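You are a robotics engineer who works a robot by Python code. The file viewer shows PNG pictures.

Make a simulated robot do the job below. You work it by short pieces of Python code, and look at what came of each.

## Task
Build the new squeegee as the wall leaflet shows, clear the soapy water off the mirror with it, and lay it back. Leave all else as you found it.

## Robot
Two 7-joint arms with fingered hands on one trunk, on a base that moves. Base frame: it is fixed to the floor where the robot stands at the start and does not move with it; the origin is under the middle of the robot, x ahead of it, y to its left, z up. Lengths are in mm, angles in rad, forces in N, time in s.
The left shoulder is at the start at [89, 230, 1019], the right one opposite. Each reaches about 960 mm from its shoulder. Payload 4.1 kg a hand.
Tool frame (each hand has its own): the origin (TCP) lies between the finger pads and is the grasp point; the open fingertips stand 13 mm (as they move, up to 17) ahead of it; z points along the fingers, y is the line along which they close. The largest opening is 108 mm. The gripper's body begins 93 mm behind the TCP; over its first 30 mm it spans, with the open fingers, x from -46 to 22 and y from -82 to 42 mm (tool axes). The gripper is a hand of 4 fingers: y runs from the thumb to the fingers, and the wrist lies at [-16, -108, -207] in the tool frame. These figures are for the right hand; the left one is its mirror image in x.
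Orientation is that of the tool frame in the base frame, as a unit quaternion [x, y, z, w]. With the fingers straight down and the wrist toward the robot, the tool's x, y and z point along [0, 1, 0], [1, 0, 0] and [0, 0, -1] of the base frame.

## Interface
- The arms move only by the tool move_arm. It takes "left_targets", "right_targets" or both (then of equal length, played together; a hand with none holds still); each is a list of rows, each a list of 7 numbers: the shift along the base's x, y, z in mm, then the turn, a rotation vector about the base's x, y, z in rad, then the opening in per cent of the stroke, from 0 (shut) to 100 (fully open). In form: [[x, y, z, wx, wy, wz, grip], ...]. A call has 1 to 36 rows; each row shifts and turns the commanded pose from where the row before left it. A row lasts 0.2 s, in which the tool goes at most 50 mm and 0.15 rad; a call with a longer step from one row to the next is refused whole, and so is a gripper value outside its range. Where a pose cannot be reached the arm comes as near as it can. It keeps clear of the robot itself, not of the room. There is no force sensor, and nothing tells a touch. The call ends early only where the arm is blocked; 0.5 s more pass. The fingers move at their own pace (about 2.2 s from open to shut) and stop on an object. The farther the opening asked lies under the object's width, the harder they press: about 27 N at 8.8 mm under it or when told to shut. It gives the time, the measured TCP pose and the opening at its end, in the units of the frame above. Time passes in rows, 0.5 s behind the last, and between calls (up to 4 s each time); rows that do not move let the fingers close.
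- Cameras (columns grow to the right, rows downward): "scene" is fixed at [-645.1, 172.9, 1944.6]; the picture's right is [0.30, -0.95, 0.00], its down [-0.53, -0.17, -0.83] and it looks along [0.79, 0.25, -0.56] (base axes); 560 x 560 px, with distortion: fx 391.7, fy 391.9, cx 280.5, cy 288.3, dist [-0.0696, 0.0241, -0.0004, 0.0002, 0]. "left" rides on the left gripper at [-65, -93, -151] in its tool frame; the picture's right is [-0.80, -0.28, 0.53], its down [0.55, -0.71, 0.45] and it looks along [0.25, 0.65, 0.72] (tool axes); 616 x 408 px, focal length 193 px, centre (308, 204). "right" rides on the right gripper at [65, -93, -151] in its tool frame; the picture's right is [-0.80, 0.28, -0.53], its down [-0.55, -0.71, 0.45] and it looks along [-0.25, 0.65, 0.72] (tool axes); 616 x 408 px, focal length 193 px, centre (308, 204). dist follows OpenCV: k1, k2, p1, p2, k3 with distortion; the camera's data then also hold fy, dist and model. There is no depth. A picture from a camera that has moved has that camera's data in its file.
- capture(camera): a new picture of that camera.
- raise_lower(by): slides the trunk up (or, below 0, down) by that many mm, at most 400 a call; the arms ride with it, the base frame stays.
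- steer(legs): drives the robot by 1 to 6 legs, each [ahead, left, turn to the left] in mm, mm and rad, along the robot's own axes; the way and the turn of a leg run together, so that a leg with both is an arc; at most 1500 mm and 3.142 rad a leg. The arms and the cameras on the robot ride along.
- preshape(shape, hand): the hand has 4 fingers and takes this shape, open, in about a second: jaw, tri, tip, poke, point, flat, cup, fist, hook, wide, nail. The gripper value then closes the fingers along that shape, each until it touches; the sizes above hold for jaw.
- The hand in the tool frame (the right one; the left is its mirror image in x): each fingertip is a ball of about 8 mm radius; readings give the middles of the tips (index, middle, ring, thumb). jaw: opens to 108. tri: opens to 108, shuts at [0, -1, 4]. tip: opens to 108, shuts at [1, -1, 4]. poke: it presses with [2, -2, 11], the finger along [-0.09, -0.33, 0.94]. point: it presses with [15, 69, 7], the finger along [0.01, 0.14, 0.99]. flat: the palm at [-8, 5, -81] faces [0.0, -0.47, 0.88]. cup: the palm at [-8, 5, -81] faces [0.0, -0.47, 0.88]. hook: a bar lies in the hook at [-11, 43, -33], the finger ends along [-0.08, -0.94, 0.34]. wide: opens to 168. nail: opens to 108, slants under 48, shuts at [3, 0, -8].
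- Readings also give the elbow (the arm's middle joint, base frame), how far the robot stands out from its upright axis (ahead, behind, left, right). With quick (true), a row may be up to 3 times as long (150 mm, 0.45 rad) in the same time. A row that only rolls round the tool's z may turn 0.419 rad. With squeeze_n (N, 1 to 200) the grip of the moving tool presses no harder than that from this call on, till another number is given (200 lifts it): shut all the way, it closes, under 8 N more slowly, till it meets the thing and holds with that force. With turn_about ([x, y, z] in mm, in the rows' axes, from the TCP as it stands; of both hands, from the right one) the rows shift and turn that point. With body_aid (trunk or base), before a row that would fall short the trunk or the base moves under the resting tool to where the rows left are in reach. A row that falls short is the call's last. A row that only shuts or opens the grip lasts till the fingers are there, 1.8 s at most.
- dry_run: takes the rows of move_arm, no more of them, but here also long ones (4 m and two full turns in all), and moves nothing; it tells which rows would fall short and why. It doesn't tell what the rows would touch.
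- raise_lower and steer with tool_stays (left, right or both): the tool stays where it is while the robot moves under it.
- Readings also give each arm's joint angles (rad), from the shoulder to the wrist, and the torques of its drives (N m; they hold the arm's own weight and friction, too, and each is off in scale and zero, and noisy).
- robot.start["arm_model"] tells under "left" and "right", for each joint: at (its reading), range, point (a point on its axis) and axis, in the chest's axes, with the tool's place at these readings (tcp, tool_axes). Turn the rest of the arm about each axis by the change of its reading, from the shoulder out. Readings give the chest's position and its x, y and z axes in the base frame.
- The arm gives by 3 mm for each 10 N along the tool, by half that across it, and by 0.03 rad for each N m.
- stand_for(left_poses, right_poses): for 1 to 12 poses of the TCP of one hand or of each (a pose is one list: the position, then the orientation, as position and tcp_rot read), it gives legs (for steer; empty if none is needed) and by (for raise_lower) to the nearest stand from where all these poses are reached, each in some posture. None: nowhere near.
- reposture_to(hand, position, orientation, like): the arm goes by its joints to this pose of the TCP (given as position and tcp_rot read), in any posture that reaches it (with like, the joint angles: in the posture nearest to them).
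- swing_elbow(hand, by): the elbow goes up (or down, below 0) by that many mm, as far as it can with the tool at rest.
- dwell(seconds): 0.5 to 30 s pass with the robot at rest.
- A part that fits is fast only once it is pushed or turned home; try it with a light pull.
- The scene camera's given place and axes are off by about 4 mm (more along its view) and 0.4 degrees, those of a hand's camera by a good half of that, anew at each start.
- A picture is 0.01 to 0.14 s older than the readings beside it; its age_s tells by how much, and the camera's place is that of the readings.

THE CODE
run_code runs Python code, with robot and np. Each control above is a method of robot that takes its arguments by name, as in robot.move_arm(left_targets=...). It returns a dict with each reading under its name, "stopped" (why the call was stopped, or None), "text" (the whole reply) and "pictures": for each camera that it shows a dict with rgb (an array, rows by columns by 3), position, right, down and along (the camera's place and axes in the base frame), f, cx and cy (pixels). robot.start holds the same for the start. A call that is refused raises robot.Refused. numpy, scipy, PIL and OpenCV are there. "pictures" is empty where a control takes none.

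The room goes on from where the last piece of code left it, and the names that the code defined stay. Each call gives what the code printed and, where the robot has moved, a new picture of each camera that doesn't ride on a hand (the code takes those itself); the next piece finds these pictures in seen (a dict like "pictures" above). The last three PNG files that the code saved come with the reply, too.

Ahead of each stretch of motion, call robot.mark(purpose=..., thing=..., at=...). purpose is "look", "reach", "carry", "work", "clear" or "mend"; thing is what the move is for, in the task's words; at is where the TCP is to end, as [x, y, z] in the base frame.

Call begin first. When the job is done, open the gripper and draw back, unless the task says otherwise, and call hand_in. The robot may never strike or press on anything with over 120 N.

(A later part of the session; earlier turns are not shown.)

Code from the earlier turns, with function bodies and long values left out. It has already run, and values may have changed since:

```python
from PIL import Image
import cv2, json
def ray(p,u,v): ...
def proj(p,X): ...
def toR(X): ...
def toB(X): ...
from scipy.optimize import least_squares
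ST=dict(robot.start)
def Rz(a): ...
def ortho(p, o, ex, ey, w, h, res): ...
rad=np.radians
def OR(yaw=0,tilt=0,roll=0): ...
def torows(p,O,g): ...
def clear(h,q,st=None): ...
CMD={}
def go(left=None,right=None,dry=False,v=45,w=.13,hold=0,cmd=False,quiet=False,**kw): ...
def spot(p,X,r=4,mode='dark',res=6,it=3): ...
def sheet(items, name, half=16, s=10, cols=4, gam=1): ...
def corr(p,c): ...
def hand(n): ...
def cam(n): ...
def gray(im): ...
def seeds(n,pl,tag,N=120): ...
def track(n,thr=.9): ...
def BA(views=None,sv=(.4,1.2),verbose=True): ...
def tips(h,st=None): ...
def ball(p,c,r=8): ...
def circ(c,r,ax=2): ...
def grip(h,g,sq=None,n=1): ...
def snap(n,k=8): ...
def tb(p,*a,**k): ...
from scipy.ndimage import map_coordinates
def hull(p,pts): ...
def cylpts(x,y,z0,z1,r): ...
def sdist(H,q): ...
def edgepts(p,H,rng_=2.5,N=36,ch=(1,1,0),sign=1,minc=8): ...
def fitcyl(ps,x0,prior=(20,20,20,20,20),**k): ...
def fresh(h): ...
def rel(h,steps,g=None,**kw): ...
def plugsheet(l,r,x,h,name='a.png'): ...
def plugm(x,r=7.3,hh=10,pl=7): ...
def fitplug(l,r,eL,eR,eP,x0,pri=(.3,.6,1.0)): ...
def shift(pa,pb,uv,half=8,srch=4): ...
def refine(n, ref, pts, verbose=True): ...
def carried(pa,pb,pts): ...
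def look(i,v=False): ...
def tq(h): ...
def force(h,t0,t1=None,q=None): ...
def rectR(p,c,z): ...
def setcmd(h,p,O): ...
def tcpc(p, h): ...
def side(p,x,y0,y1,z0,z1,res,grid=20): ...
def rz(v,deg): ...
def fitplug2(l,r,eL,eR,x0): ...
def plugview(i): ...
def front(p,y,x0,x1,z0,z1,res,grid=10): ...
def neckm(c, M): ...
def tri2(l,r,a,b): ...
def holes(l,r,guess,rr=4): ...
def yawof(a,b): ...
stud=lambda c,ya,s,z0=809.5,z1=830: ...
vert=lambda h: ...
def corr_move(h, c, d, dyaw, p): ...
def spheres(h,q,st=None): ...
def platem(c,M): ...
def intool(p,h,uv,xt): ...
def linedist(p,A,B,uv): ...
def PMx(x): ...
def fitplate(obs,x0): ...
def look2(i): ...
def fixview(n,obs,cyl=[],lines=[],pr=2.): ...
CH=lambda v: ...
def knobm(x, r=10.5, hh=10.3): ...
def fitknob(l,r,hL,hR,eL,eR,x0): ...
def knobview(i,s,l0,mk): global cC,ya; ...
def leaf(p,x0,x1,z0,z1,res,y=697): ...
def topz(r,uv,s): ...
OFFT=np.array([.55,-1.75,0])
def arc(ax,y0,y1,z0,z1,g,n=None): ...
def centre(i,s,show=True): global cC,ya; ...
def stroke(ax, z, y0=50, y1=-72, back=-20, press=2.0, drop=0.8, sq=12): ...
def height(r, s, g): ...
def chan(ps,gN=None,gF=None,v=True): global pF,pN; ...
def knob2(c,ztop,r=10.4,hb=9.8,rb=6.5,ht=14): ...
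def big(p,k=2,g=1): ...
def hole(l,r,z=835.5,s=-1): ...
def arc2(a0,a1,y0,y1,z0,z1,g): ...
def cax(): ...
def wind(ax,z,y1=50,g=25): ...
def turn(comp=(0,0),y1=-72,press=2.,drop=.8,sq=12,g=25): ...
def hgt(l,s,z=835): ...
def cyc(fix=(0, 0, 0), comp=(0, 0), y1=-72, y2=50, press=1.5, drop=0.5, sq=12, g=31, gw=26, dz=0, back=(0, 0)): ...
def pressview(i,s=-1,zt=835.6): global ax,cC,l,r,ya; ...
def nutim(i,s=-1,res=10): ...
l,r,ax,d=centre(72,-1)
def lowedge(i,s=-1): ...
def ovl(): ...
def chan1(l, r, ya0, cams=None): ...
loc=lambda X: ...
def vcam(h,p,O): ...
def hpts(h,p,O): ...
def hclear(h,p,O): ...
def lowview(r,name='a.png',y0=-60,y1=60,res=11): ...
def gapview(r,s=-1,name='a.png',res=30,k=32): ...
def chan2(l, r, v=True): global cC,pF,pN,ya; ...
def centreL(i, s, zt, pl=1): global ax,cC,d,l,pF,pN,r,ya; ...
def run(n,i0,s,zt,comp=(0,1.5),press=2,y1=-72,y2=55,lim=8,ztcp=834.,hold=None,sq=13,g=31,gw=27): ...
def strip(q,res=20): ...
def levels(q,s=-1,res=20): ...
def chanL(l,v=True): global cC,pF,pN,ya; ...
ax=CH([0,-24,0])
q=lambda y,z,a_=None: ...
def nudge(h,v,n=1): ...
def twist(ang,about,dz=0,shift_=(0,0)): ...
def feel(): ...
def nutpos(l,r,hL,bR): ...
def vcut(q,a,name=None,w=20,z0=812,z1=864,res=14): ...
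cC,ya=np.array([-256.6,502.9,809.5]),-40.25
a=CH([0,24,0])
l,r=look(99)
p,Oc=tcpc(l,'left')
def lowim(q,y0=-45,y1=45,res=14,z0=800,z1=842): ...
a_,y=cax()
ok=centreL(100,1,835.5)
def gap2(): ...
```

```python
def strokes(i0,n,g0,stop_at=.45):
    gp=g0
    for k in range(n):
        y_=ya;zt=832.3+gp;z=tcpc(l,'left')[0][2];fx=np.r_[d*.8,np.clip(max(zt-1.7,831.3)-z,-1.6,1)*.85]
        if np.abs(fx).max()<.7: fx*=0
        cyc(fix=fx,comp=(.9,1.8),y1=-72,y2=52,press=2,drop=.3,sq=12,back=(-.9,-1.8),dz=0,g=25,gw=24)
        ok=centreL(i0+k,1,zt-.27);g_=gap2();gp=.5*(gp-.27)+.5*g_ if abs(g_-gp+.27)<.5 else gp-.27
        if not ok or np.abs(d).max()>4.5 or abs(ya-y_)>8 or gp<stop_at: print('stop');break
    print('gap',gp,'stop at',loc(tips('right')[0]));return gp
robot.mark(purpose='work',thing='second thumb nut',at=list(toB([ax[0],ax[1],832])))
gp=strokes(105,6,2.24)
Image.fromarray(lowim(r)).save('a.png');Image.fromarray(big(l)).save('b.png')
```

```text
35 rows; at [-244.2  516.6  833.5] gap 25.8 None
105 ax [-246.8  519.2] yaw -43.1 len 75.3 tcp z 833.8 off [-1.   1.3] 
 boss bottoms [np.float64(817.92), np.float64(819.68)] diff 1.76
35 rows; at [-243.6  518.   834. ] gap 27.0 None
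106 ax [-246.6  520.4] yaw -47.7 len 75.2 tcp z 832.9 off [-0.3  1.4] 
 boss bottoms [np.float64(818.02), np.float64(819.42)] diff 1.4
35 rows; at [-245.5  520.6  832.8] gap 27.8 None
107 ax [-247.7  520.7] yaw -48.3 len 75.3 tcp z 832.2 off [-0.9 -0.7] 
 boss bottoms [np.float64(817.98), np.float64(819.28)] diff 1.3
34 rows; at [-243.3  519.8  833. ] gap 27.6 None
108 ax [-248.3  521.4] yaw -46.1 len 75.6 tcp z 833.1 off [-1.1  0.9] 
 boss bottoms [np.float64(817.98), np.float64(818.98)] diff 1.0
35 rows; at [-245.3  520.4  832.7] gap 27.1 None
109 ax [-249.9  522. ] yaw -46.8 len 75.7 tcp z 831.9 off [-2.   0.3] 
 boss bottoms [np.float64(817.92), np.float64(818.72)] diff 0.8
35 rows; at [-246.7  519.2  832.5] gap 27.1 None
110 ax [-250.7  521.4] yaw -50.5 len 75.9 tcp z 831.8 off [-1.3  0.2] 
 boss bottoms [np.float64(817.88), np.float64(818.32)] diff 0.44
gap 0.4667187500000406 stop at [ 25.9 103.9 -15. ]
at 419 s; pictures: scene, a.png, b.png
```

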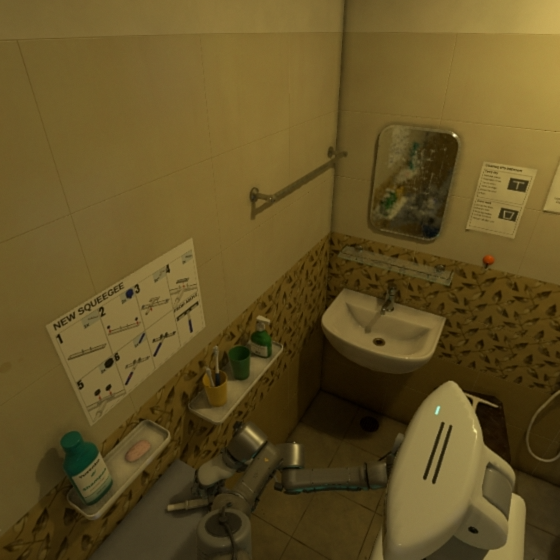

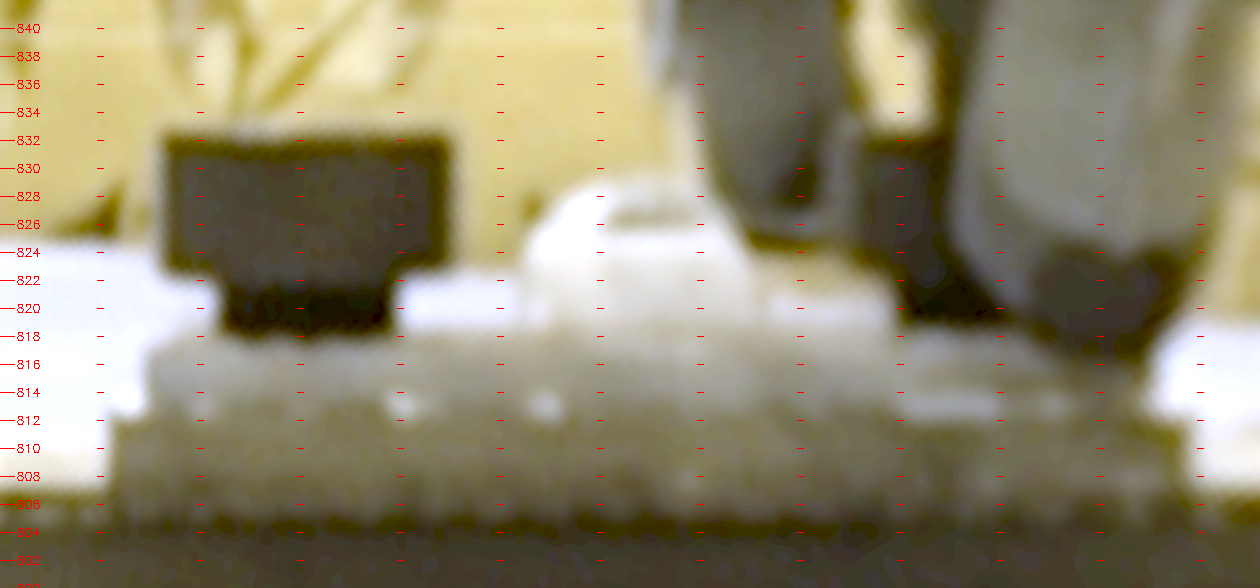

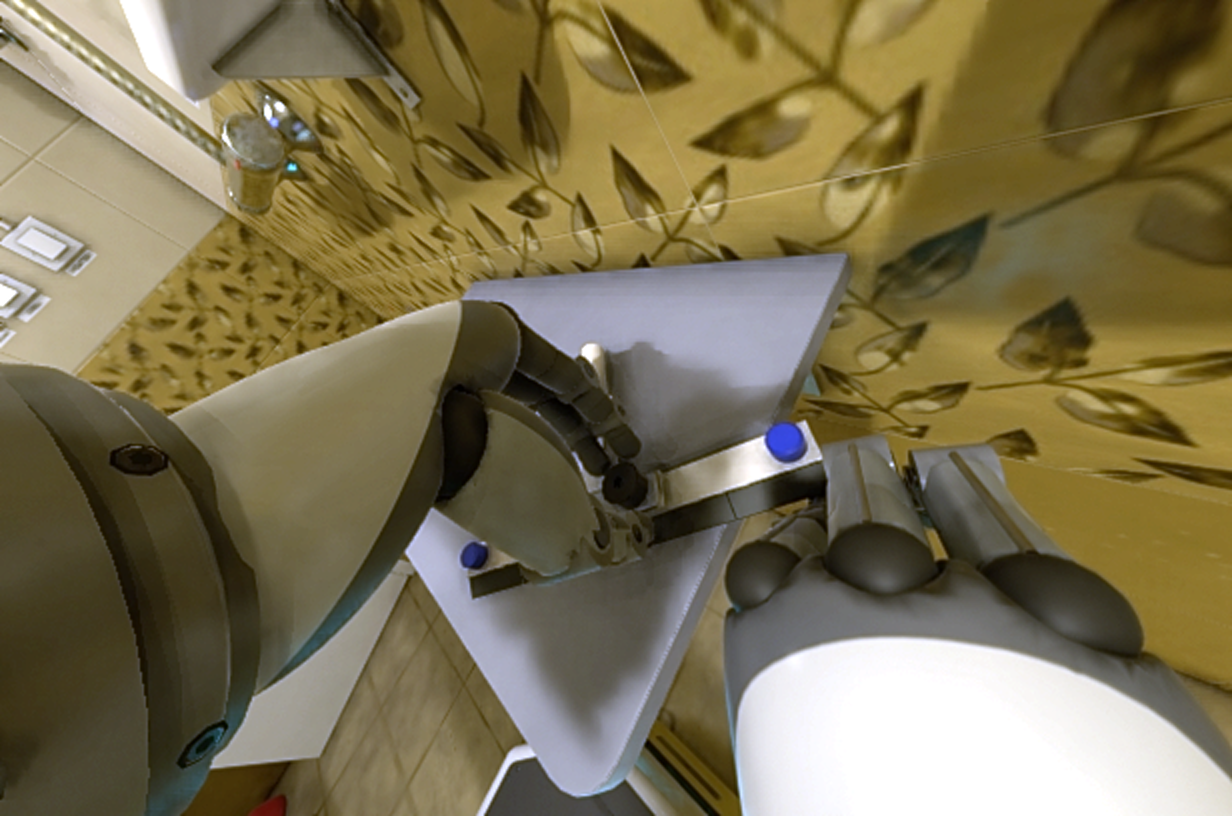

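```python
def state():
    p,O=tcpc(l,'left');n=((np.r_[ax[:2],828]-p)@O)[:2];t=ST['left_fingertips'];return np.r_[n,t[0][1]-t[1][1],tq('right')[3],tq('right')[1]]
def steps(i0,angs,zt):
    global ya,cC
    s0=state();print('   state',s0)
    for k,an in enumerate(angs):
        twist(an,ax,dz=-.1);ok=centreL(i0+k,1,zt);s1=state();print('   state',s1)
        if abs(s1[0]-s0[0])>1.6 or abs(s1[2]-s0[2])>3.5: print('tight?');return True
    return False
robot.mark(purpose='work',thing='second thumb nut',at=list(toB([ax[0],ax[1],831])))
nudge('left',[-1,0,-.6]);grip('left',0,13)
go(left=[(CMD['left'][0]+[.5,0,-1],None,0,.5)],right=[(CMD['right'][0]+[-5.5,-3,2],None,0,3)],cmd=True,quiet=True,hold=1)
ya+=5;cC=ax-rz([0,24,0],ya);centreL(111,1,832.7);print(loc(tips('right')[0]))
tight=steps(112,[-72],832.6)
sheet([('L',l,CH([0,24,10]),ovl()),('R',r,CH([0,24,10]),[]),('L',l,CH([0,90,0]),ovl()),('R',r,CH([0,90,0]),ovl())],'b.png',half=40,s=7,gam=.6,cols=2);Image.fromarray(lowim(r)).save('a.png');gap2()
```

```text
left at [-247.8  520.3  832.4] gap 27.1 tips [[-9.6, 20.4, 3.8], [8.9, 21.2, 4.1], [26.9, -7.3, -59.6], [0.8, -21.1, 1.8]]
left gap 16.8 at [-247.9  520.3  832.2] tips [[-10.0, 15.2, 3.9], [9.8, 15.3, 4.4], [27.0, -7.4, -65.3], [0.1, -15.1, 3.7]]
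["left joints allow a turn about the tool's z of: [2.967, 0.0]", "right joints allow a turn about the tool's z of: [0.698, -1.92]"]
111 ax [-251.3  521.3] yaw -49.4 len 75.9 tcp z 831.2 off [-1.8 -0.3] 
[ 28.6  97.5 -15.3]
   state [ 1.9  2.8 -0.1 12.1  6.8]
["left joints allow a turn about the tool's z of: [1.745, -1.396]"]
112 ax [-251.1  519.8] yaw -44.5 len 74.9 tcp z 830.1 off [-1.4  0.5] 
   state [ 2.   1.6 -1.5 10.4  6.9]
 boss bottoms [np.float64(818.08), np.float64(818.32)] diff 0.24
at 427 s; pictures: scene, b.png, a.png
```

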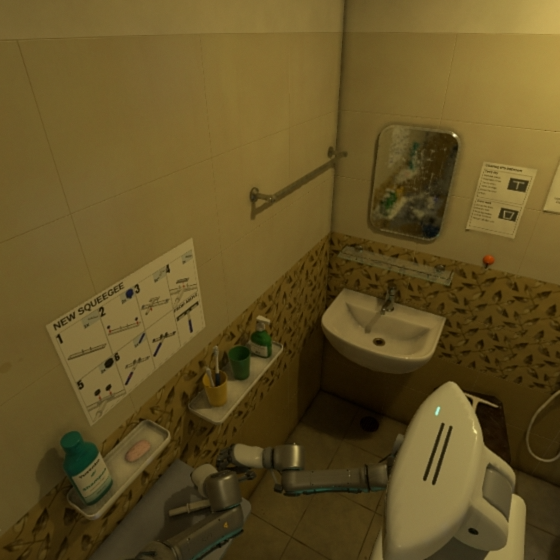

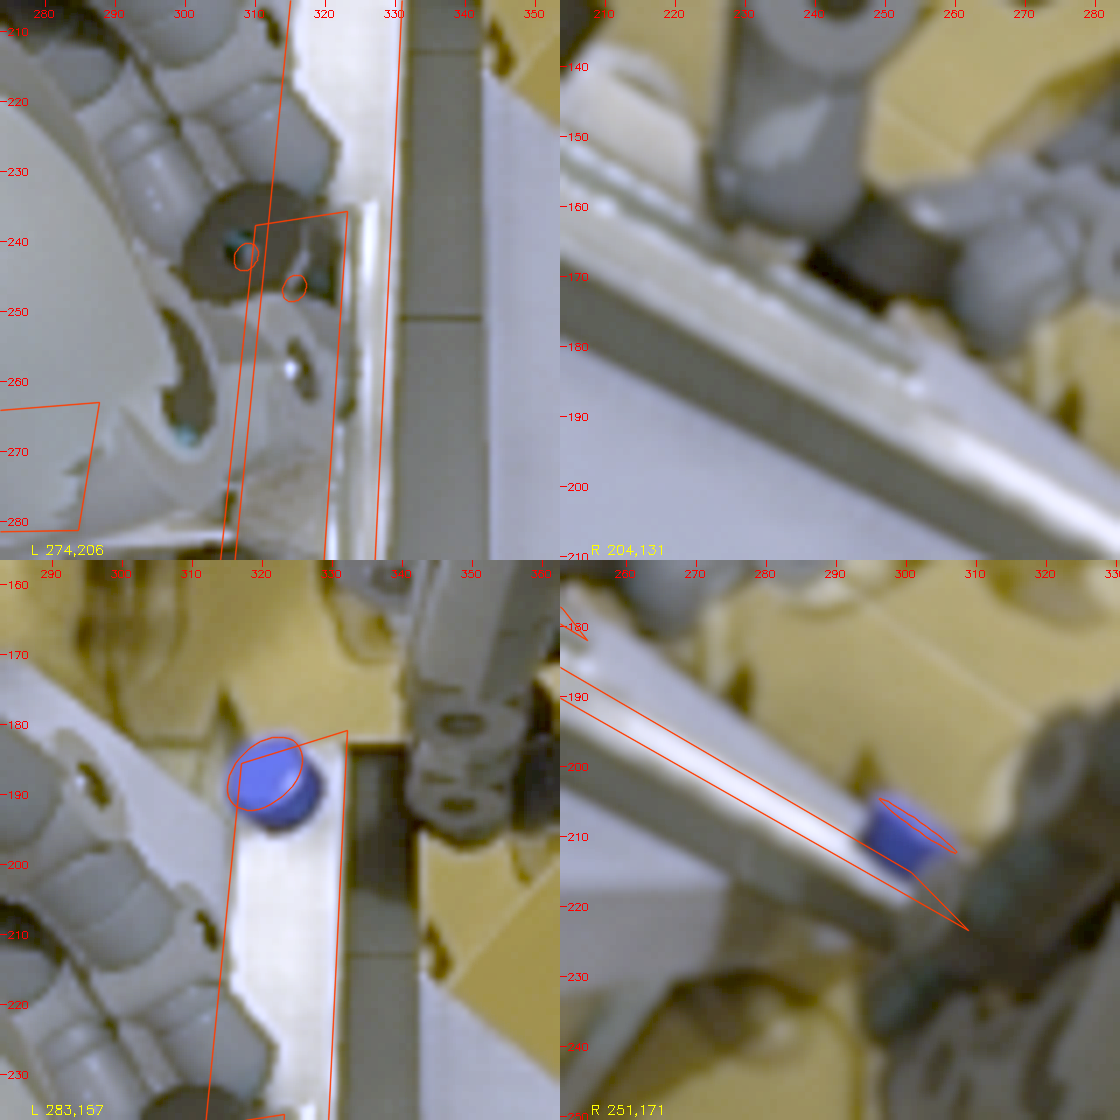

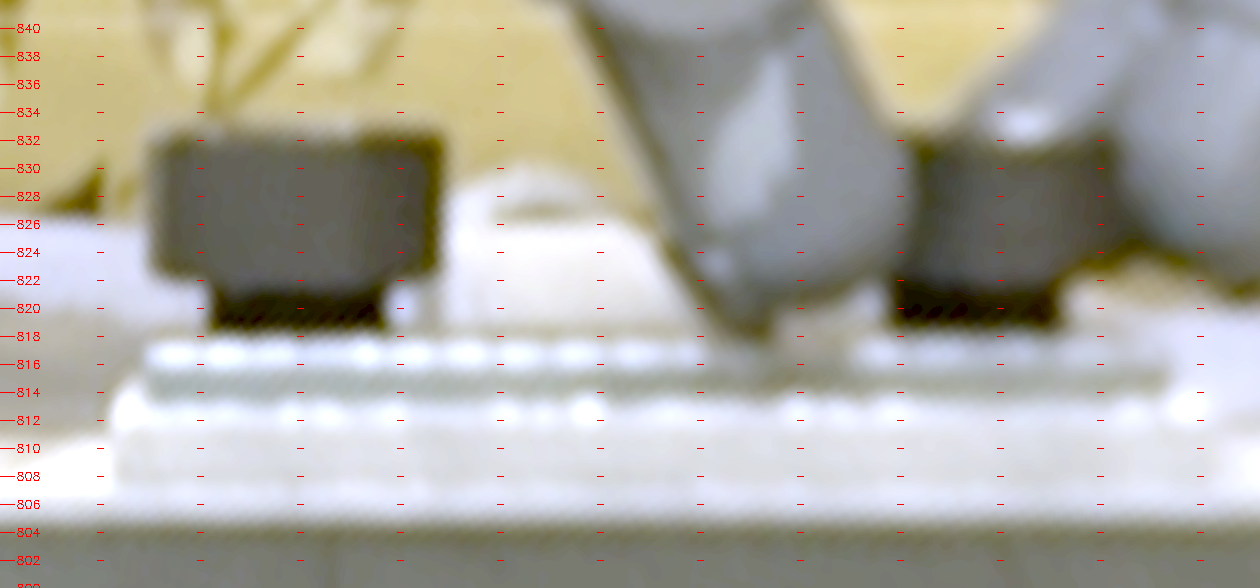

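```python
s0=state();twist(-50,ax,dz=.6);centreL(113,1,832.5);print(s0,state());gap2()
sheet([('L',l,CH([0,24,10]),[]),('R',r,CH([0,24,10]),[])],'b.png',half=40,s=7,gam=.6,cols=2);Image.fromarray(lowim(r)).save('a.png')
```

```text
["left joints allow a turn about the tool's z of: [0.873, -2.443]"]
113 ax [-250.8  520.7] yaw -48.2 len 81.6 tcp z 830.9 off [0.8 1.5] BAD
[ 2.   1.6 -1.5 10.4  6.9] [ 1.7  2.9 -1.5 11.4  6.7]
 boss bottoms [np.float64(818.18), np.float64(818.38)] diff 0.2
at 432 s; pictures: scene, b.png, a.png
```

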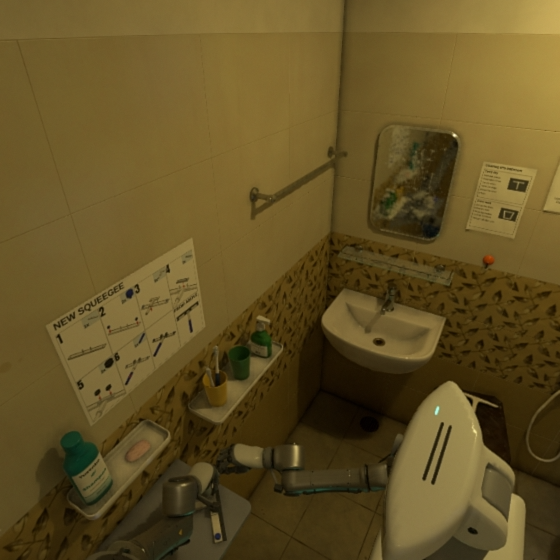

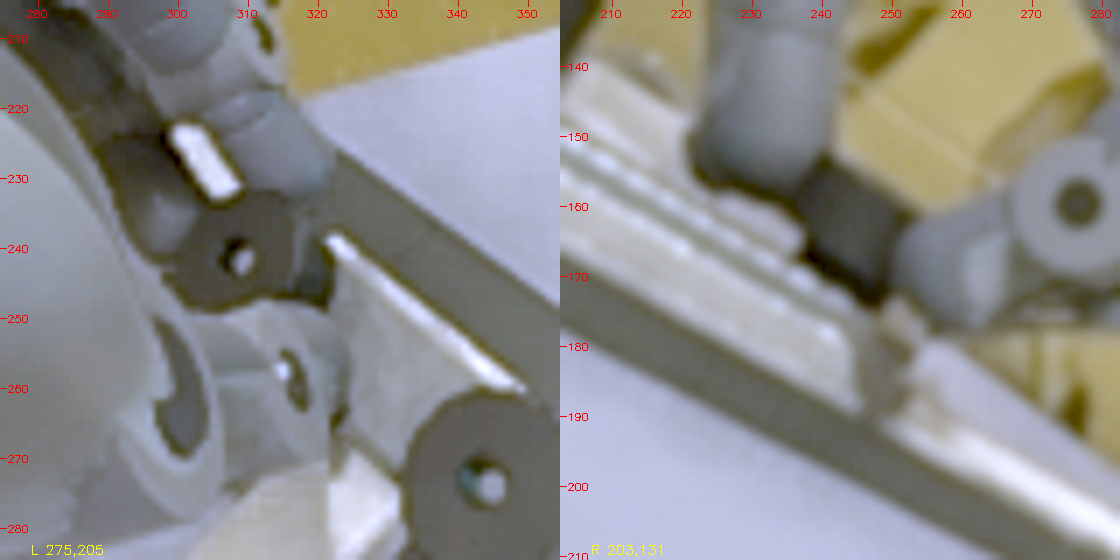

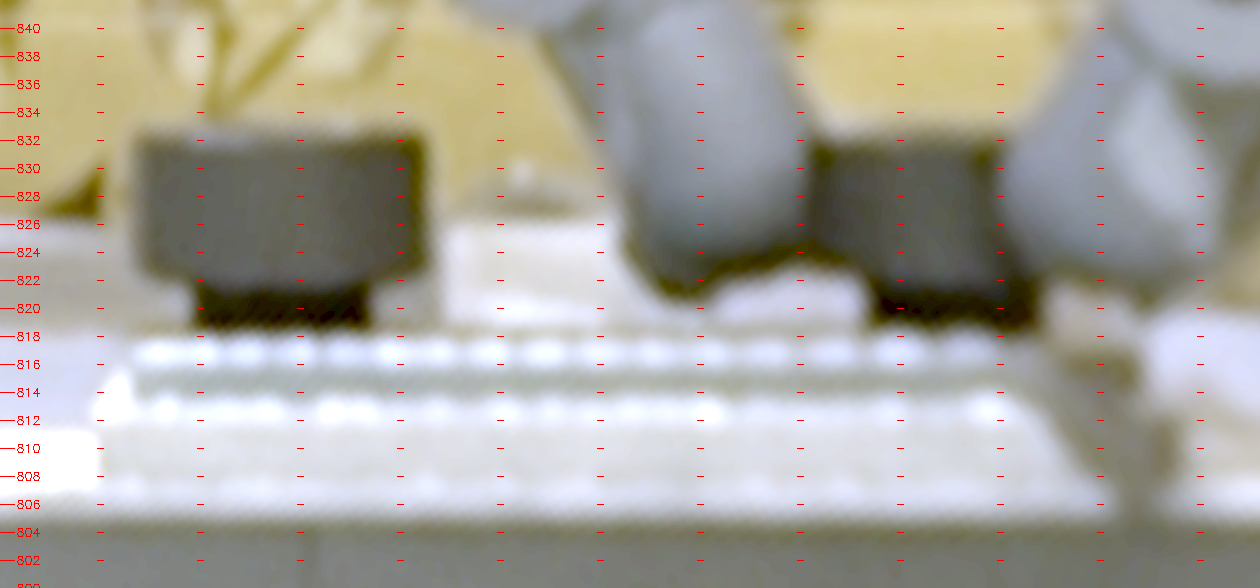

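```python
grip('left',25)
a_,y=cax();go(left=arc2(a_,a_+[-.3,-.5,0],y,52,CMD['left'][0][2]+1,CMD['left'][0][2]+1,24),cmd=True,w=.145,quiet=True)
centreL(114,1,832.4);z=tcpc(l,'left')[0][2]
fx=np.r_[d*.8,np.clip(831.3-z,-1.5,1)]
if np.abs(fx).max()>.7: nudge('left',fx)
grip('left',0,13);centreL(115,1,832.4)
tight=steps(116,[-36,-34],832.4)
sheet([('L',l,CH([0,24,10]),[]),('R',r,CH([0,24,10]),[])],'b.png',half=40,s=7,gam=.6,cols=2);Image.fromarray(lowim(r)).save('a.png');gap2()
```

```text
left gap 26.7 at [-252.3  518.7  831.2] tips [[-10.1, 20.2, 4.2], [9.2, 20.5, 4.6], [26.5, -5.6, -70.8], [1.1, -21.5, 1.2]]
["left joints allow a turn about the tool's z of: [2.967, 0.0]"]
114 ax [-253.9  518.9] yaw -45.1 len 75.9 tcp z 831.6 off [-2.   0.3] 
left at [-253.4  516.3  831.2] gap 25.4 tips [[-9.6, 21.2, 3.6], [7.9, 21.4, 3.9], [27.2, -7.8, -60.0], [1.1, -21.0, 1.9]]
left gap 14.7 at [-253.1  516.   831.1] tips [[-8.9, 14.0, 3.3], [9.1, 13.3, 4.3], [26.7, -6.4, -61.4], [-0.7, -16.5, 2.6]]
115 ax [-254.   519.1] yaw -44.6 len 76.1 tcp z 831.9 off [0.2 0.8] 
   state [-0.2  1.8  0.7 11.1  7. ]
["left joints allow a turn about the tool's z of: [2.443, -0.698]"]
116 ax [-254.6  519.8] yaw -46.9 len 75.3 tcp z 831.7 off [0.2 1.5] 
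   state [-0.1  2.9  3.4 11.5  6.1]
["left joints allow a turn about the tool's z of: [1.92, -1.396]"]
117 ax [-251.3  517.8] yaw -45.0 len 74.4 tcp z 831.9 off [ 3.9 -0.3] 
   state [-3.2  2.4  5.8 12.9  6.1]
tight?
 boss bottoms [np.float64(818.22), np.float64(818.58)] diff 0.36
at 454 s; pictures: scene, b.png, a.png
```

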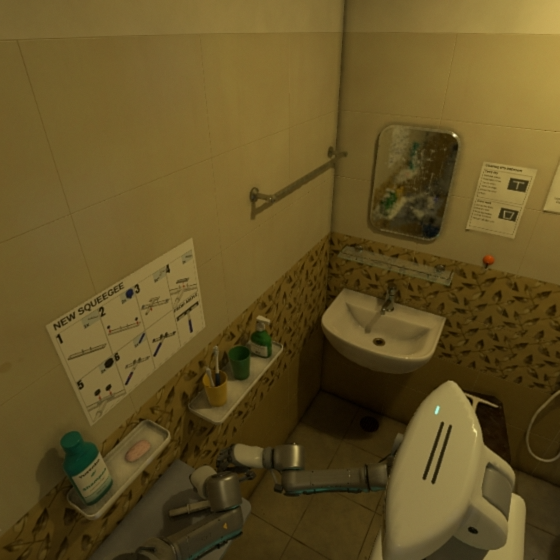

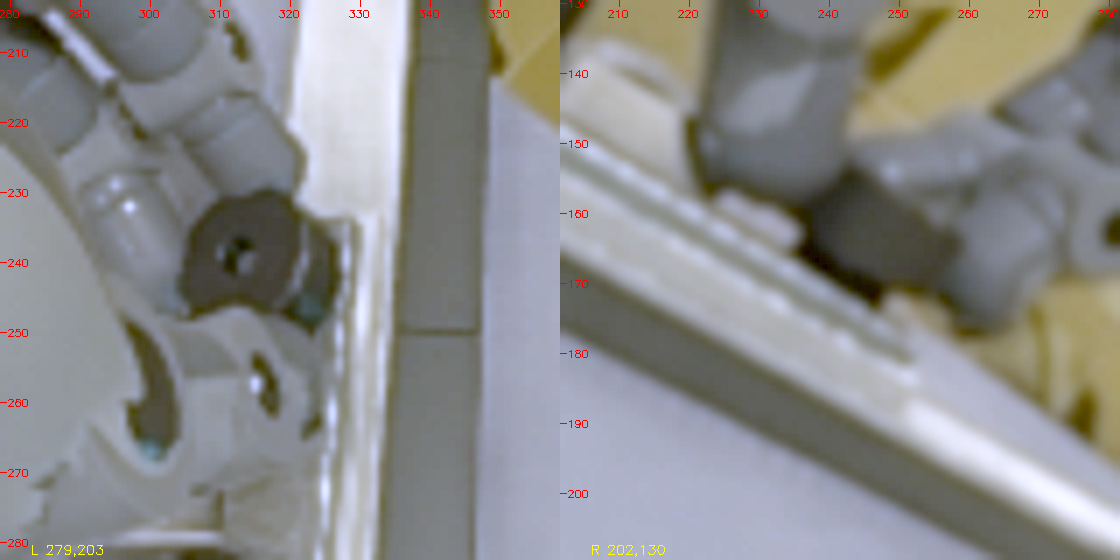

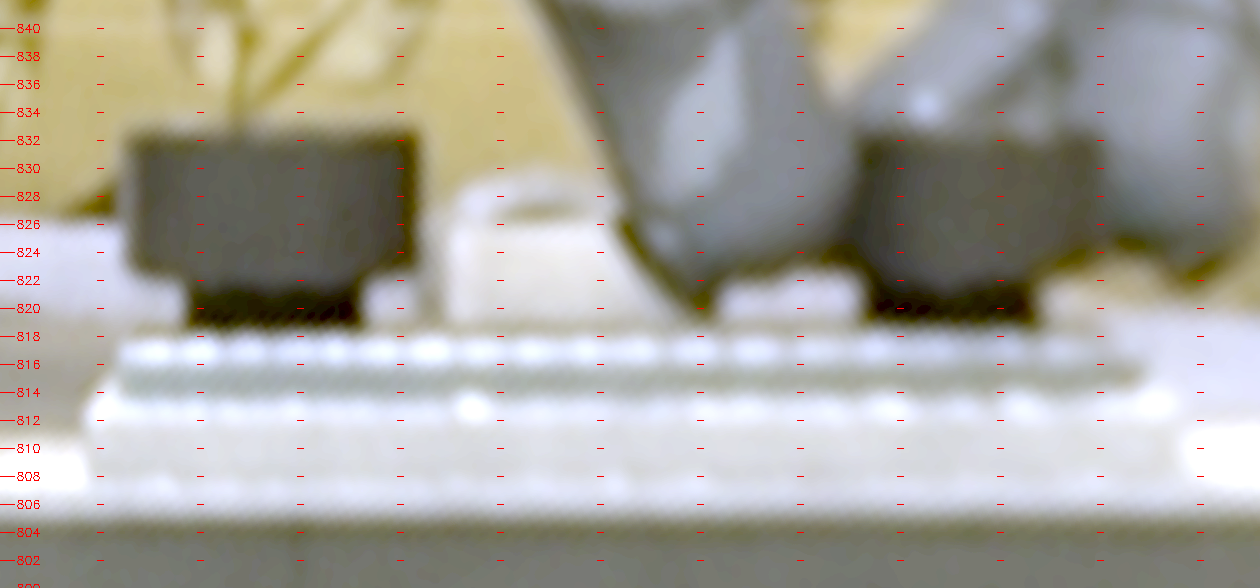

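```python
robot.mark(purpose='clear',thing='second thumb nut',at=list(toB(CMD['left'][0]+[0,0,16])))
grip('left',27)
centreL(118,1,832.3)
ya0=ya;O=OR(ya,4);tN=CH([-47,0,8.2])+rz(OFFT,ya)*.3;print(cC,ya,tN)
robot.mark(purpose='reach',thing='squeegee neck',at=list(toB(tN)))
p0=CMD['left'][0];pr=CMD['right'][0]
WL=[(p0+[0,0,17],OR(-20,4),28,12),(tN+[0,0,30],OR(ya+3,4),32,24),(tN+[0,0,14],O,32,12),(tN,O,31,7)]
WR=[(pr+[14,-12,2],OR(27,45),0,8),(np.array([-150,490,826.]),OR(45,42),0,12)]
go(left=WL,right=WR,cmd=True,dry=True)
go(left=WL,right=WR,cmd=True,hold=1)
l,r=look(119);p,Oc=tcpc(l,'left');print('tcp local',loc(p),[loc(p+Oc@np.array(t)) for t in ST['left_fingertips']])
Image.fromarray(np.vstack([big(l),big(r)])).save('b.png')
sheet([('L',l,CH([-35,0,5]),ovl()),('R',r,CH([-35,0,5]),ovl())],'a.png',half=48,s=7,gam=.6,cols=2)
```

```text
left gap 27.8 at [-255.4  516.4  832.7] tips [[-8.9, 22.0, 4.6], [8.7, 21.6, 5.3], [27.3, -7.8, -60.2], [1.4, -23.6, 3.4]]
118 ax [-250.8  517.1] yaw -42.5 len 74.2 tcp z 831.6 off [ 4.1 -1. ] 
[-267.   499.4  809.5] -42.512701777605436 [-301.9  530.7  817.7]
left model end q [1.31, 0.33, -2.03, 1.4, 0.23, -0.49, 1.71] err 0.0 elbow [-660.  366. 1212.] min clear (32, 'fing', 'table', [-302.0, 531.0, 818.0])
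right model end q [0.15, 0.88, -0.81, 1.52, 0.16, 0.38, 0.57] err 0.0 elbow [ 110.   55. 1053.] min clear (41, 'fing', 'table', [-168.0, 547.0, 797.0])
8 rows ['every row is in reach']
left at [-300.9  530.   820.8] err [ 1.  -0.7  3.1] rot err deg [-0.   0.3 -0. ] gap 34.9 q [1.318, 0.335, -2.019, 1.433, 0.236, -0.513, 1.7] clear (38, 'fing', 'table')
right at [-150.4  489.7  826. ] err [-0.4 -0.3  0. ] rot err deg [ 0.3 -0.1 -0.2] gap 0.0 q [0.131, 0.88, -0.798, 1.545, 0.161, 0.37, 0.546] clear (74, 'fing', 'table')
["left joints allow a turn about the tool's z of: [1.396, -2.094]", "right joints allow a turn about the tool's z of: [1.745, -4.189]"]
tcp local [-45.1  -0.3  10.7] [array([-36.1,  24.7,   8.4]), array([-54.7,  24.6,   8.7]), array([-72.3, -12.3,  70.3]), array([-47.6, -25.3,   5.2])]
at 461 s; pictures: scene, b.png, a.png
```

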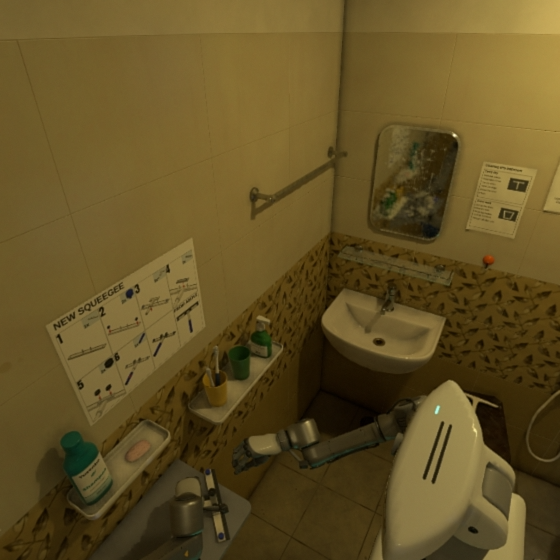

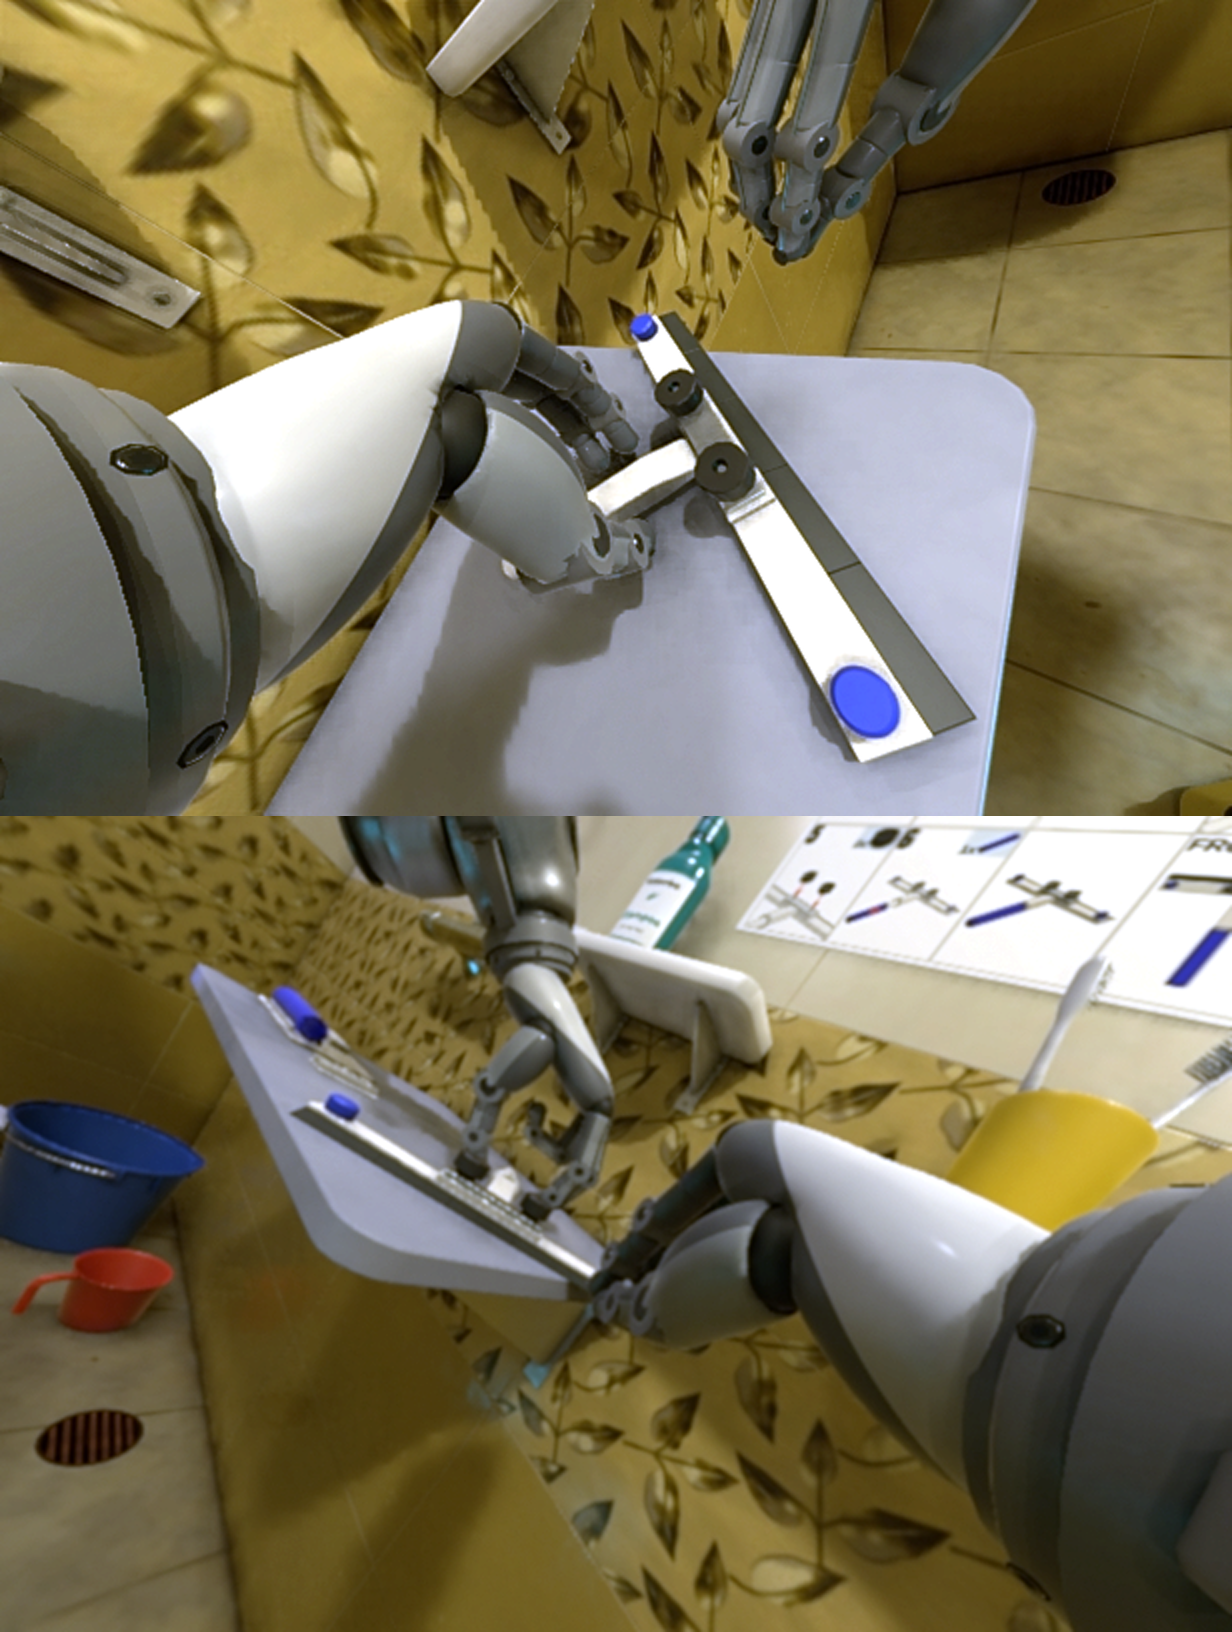

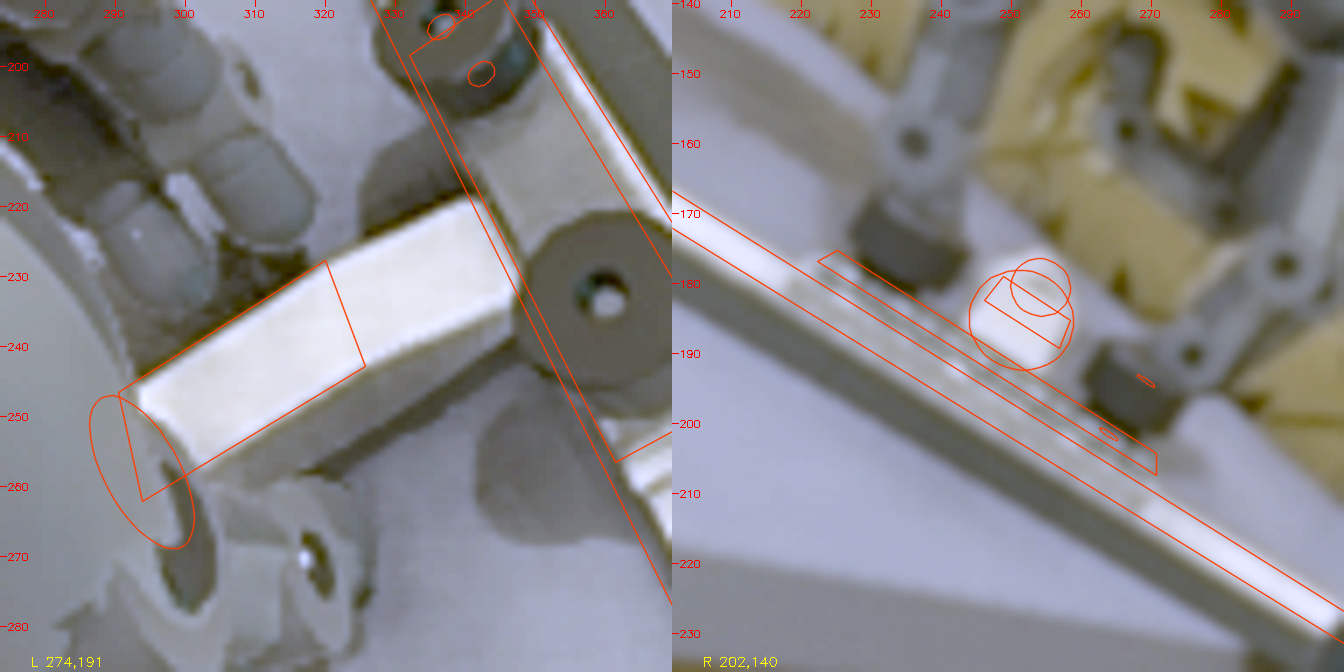

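```python
nudge('left',[0,0,-2.3]);grip('left',0,10)
p0,O0=CMD['left'];c0=cC.copy();c1=np.array([-280,508,809.5]);da=-22-ya
W=[((c0+(c1-c0)*k+rz(p0-c0,da*k)),Rz(rad(da*k))@O0,0,8) for k in(.25,.5,.75,1)]
robot.mark(purpose='carry',thing='squeegee',at=list(toB(W[-1][0])))
go(left=W,cmd=True,w=.09,hold=1)
cC,ya=c1,-22;pN,pF=CH([0,-99,0]),CH([0,99,0])
grip('left',30)
l,r=look(120);chanL(l)
Image.fromarray(np.vstack([big(l),big(r)])).save('b.png')
```

```text
left at [-300.9  530.6  817.8] gap 34.9 tips [[-9.0, 24.8, 4.0], [9.6, 24.7, 3.7], [27.3, -7.8, -60.2], [2.5, -25.3, 3.8]]
left gap 14.6 at [-301.   530.5  817.7] tips [[-10.2, 13.1, 4.3], [9.8, 13.0, 4.0], [27.0, -8.4, -65.9], [0.5, -17.5, 2.3]]
left at [-322.2  524.8  818.3] err [ 1.4 -0.2  2.9] rot err deg [-0.   0.  -0.3] gap 13.1 q [1.279, 0.339, -1.972, 1.538, 0.286, -0.862, 1.892] clear (35, 'fing', 'table')
["left joints allow a turn about the tool's z of: [1.92, -1.92]"]
left gap 31.4 at [-322.2  525.   818.2] tips [[-10.5, 22.9, 4.3], [8.3, 24.4, 4.7], [27.0, -7.5, -60.1], [3.1, -25.2, 3.0]]
 channel [-279.3  505.5  809.5] yaw -21.59 len 197.4
at 469 s; pictures: scene, b.png
```

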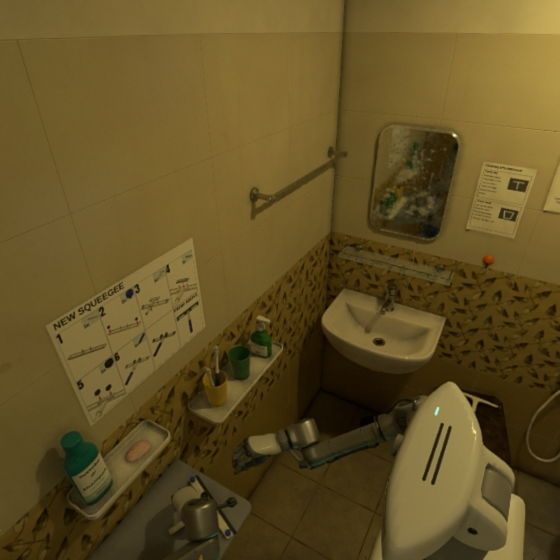

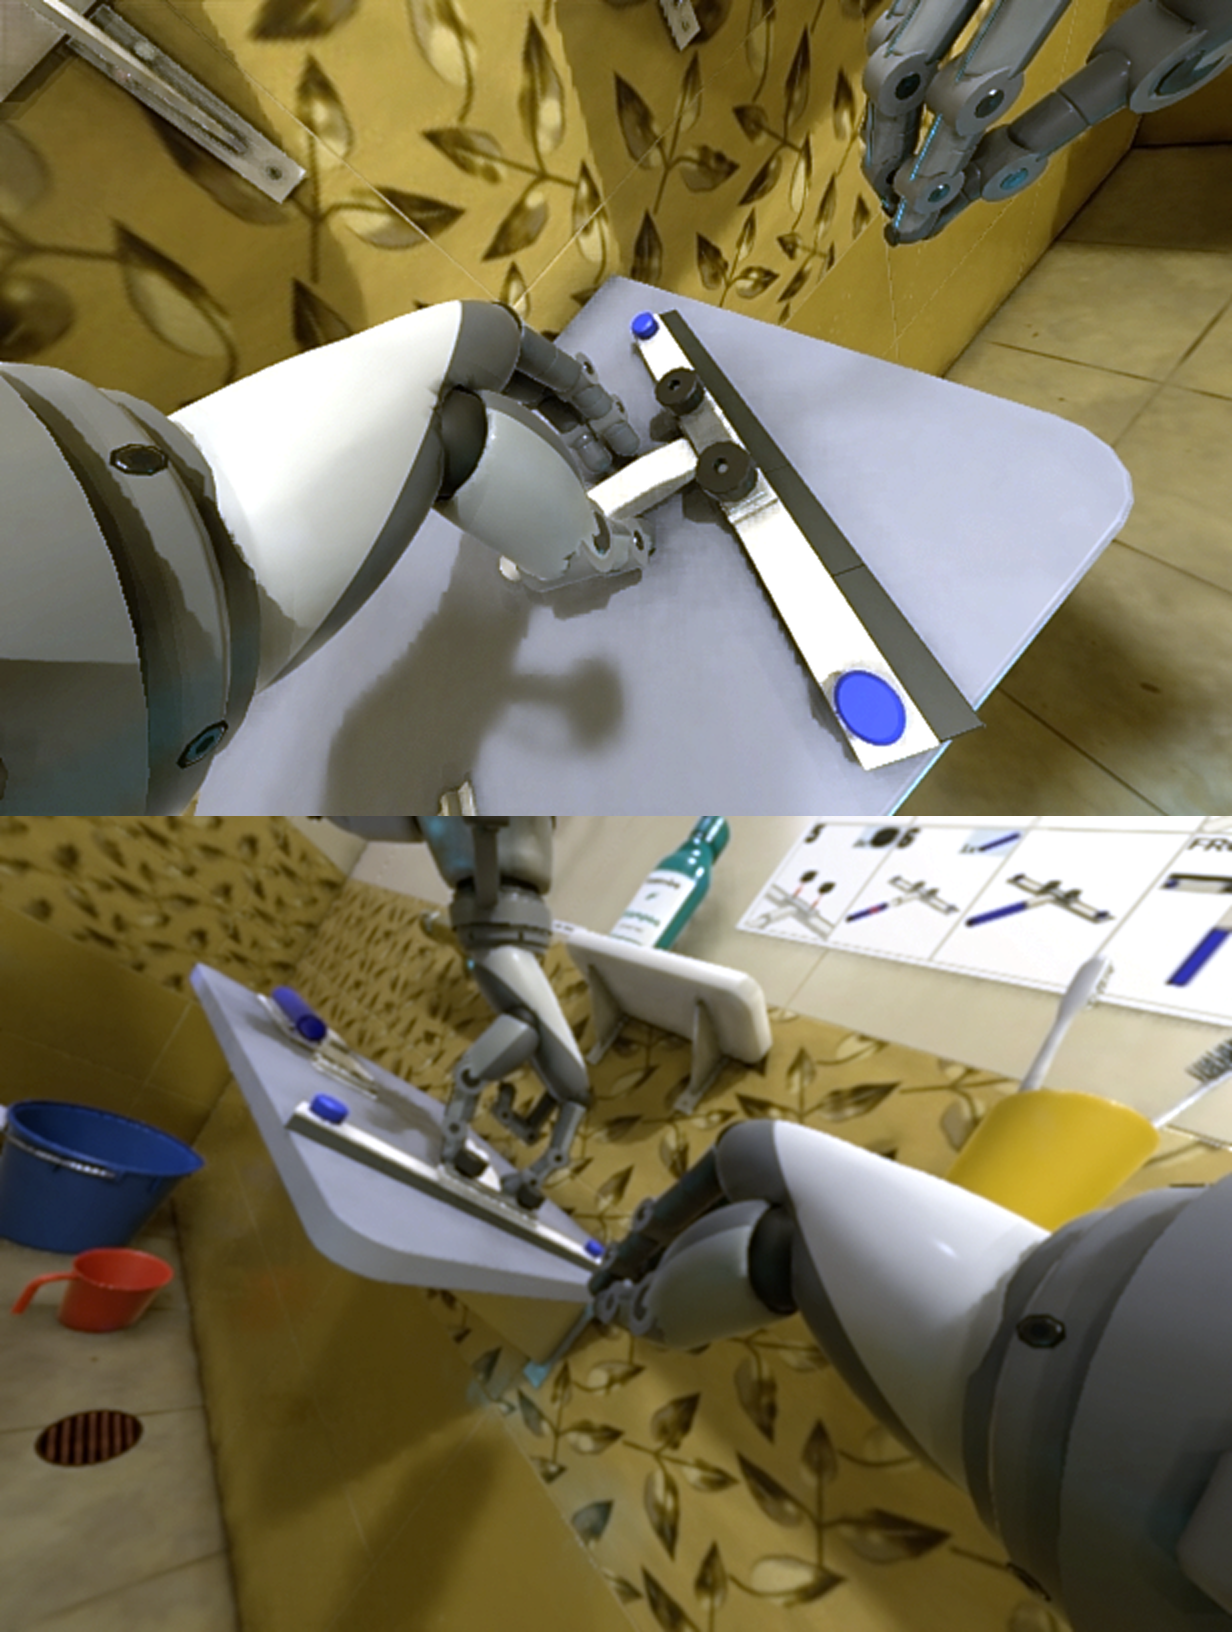

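```python
def blueness(p):
    a=p['rgb'].astype(float);a=a/np.array([1,.85,.45]);return a[...,2]-(a[...,0]+a[...,1])/2
def cylm(c,u,r,t0,t1,n=48):
    e1=np.cross(u,[0,0,1]);e1/=np.linalg.norm(e1);e2=np.cross(e1,u);th_=np.linspace(0,2*np.pi,n+1)[:,None]
    return [c+u*t+r*(np.cos(th_)*e1+np.sin(th_)*e2) for t in(t0,t1)]
def dirv(yaw,pit): return np.array([np.cos(rad(yaw))*np.cos(rad(pit)),np.sin(rad(yaw))*np.cos(rad(pit)),np.sin(rad(pit))])
def sidepts(p,c,u,r,ts,img,rng=4,sign=1):
    # sub-pixel silhouette points of a cylinder's two sides (img is high inside when sign=1)
    cp=toR(p['position']);o=[]
    for t in ts:
        X=c+u*t;v=cp-X;v-=u*(v@u);D=np.linalg.norm(v);v/=D;w=np.cross(u,v)
        for s in(-1,1):
            P=X+r*(v*r/D+s*w*np.sqrt(1-(r/D)**2));a=proj(p,toB(np.array([P,P+u,P+s*w])));tg=a[1]-a[0];n=np.array([-tg[1],tg[0]])/np.linalg.norm(tg);n*=np.sign(n@(a[2]-a[0]))
            if not(6<a[0,0]<610 and 6<a[0,1]<402): continue
            k=np.arange(-rng,rng+.01,.1);q=a[0]+k[:,None]*n;pr=map_coordinates(img,[q[:,1],q[:,0]],order=3 if False else 1);g=-sign*np.gradient(np.convolve(np.pad(pr,5,'edge'),np.ones(11)/11,'valid'))
            j=g.argmax()
            if j<8 or j>len(k)-9: continue
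            ww=np.clip(g-.5*g[j],0,None)*(np.abs(k-k[j])<1.5);o.append((a[0]+n*(ww@k)/ww.sum(),g[j],s,t))
    return o
def raydist(p,uv,c,u):
    o,d_=ray(p,*uv);o=toR(o);d_=toR(d_);n=np.cross(d_,u);n/=np.linalg.norm(n);return abs((c-o)@n)
def fitaxis(vs,x,ts,imf=blueness,prior=(5,5,3,3,1),it=3,v=True,fixr=None):
    # x: c(3), yaw, pitch, r ; c slides only across the axis
    x=np.array(x,float);x0=x.copy();u0=dirv(x[3],x[4]);e1=np.cross([0,0,1],u0);e1/=np.linalg.norm(e1);e2=np.cross(u0,e1);y=np.zeros(5)
    un=lambda y:(x0[:3]+y[0]*e1+y[1]*e2,dirv(x0[3]+y[2],x0[4]+y[3]),x0[5]+y[4])
    for k in range(it):
        c,u,r_=un(y);P=[]
        for j,p in enumerate(vs):
            o=sidepts(p,c,u,r_,ts[j] if isinstance(ts,list) else ts,imf(p),rng=4 if k==0 else 2.5)
            if o: gm=np.median([q[1] for q in o]);P+=[(p,q[0]) for q in o if q[1]>.4*gm]
        def f(y): c,u,r_=un(y);return np.r_[[(raydist(p,uv,c,u)-r_)/.25 for p,uv in P],y/np.array(prior)]
        s=least_squares(f,y,loss='cauchy');y=s.x
    c,u,r_=un(y);x=np.r_[c,x0[3]+y[2],x0[4]+y[3],r_]
    if v: print('axis',x.round(2).tolist(),'n',len(P),'med',round(np.median(np.abs(s.fun))*.25,2))
    return x
vs=[cam(n) for n in('L50','L52','L89','L90','L92','R120')]
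HX=fitaxis(vs,[-558,464.5,817,0,0,11.5],np.arange(-92,-4,4.))
def hm(x,L=106): u=dirv(x[3],x[4]);return cylm(x[:3],u,x[5],0,-L+4)+cylm(x[:3],u,8.2,0,0)[:1]
sheet([(n,cam(n),HX[:3]+[-45,0,0],hm(HX)) for n in('L50','L89','L90','R120')],'a.png',half=80,s=4,gam=.7,cols=2)
```

```text
axis [-558.0, 462.78, 819.02, -0.43, -0.14, 12.21] n 216 med 0.21
at 469 s; pictures: a.png
```

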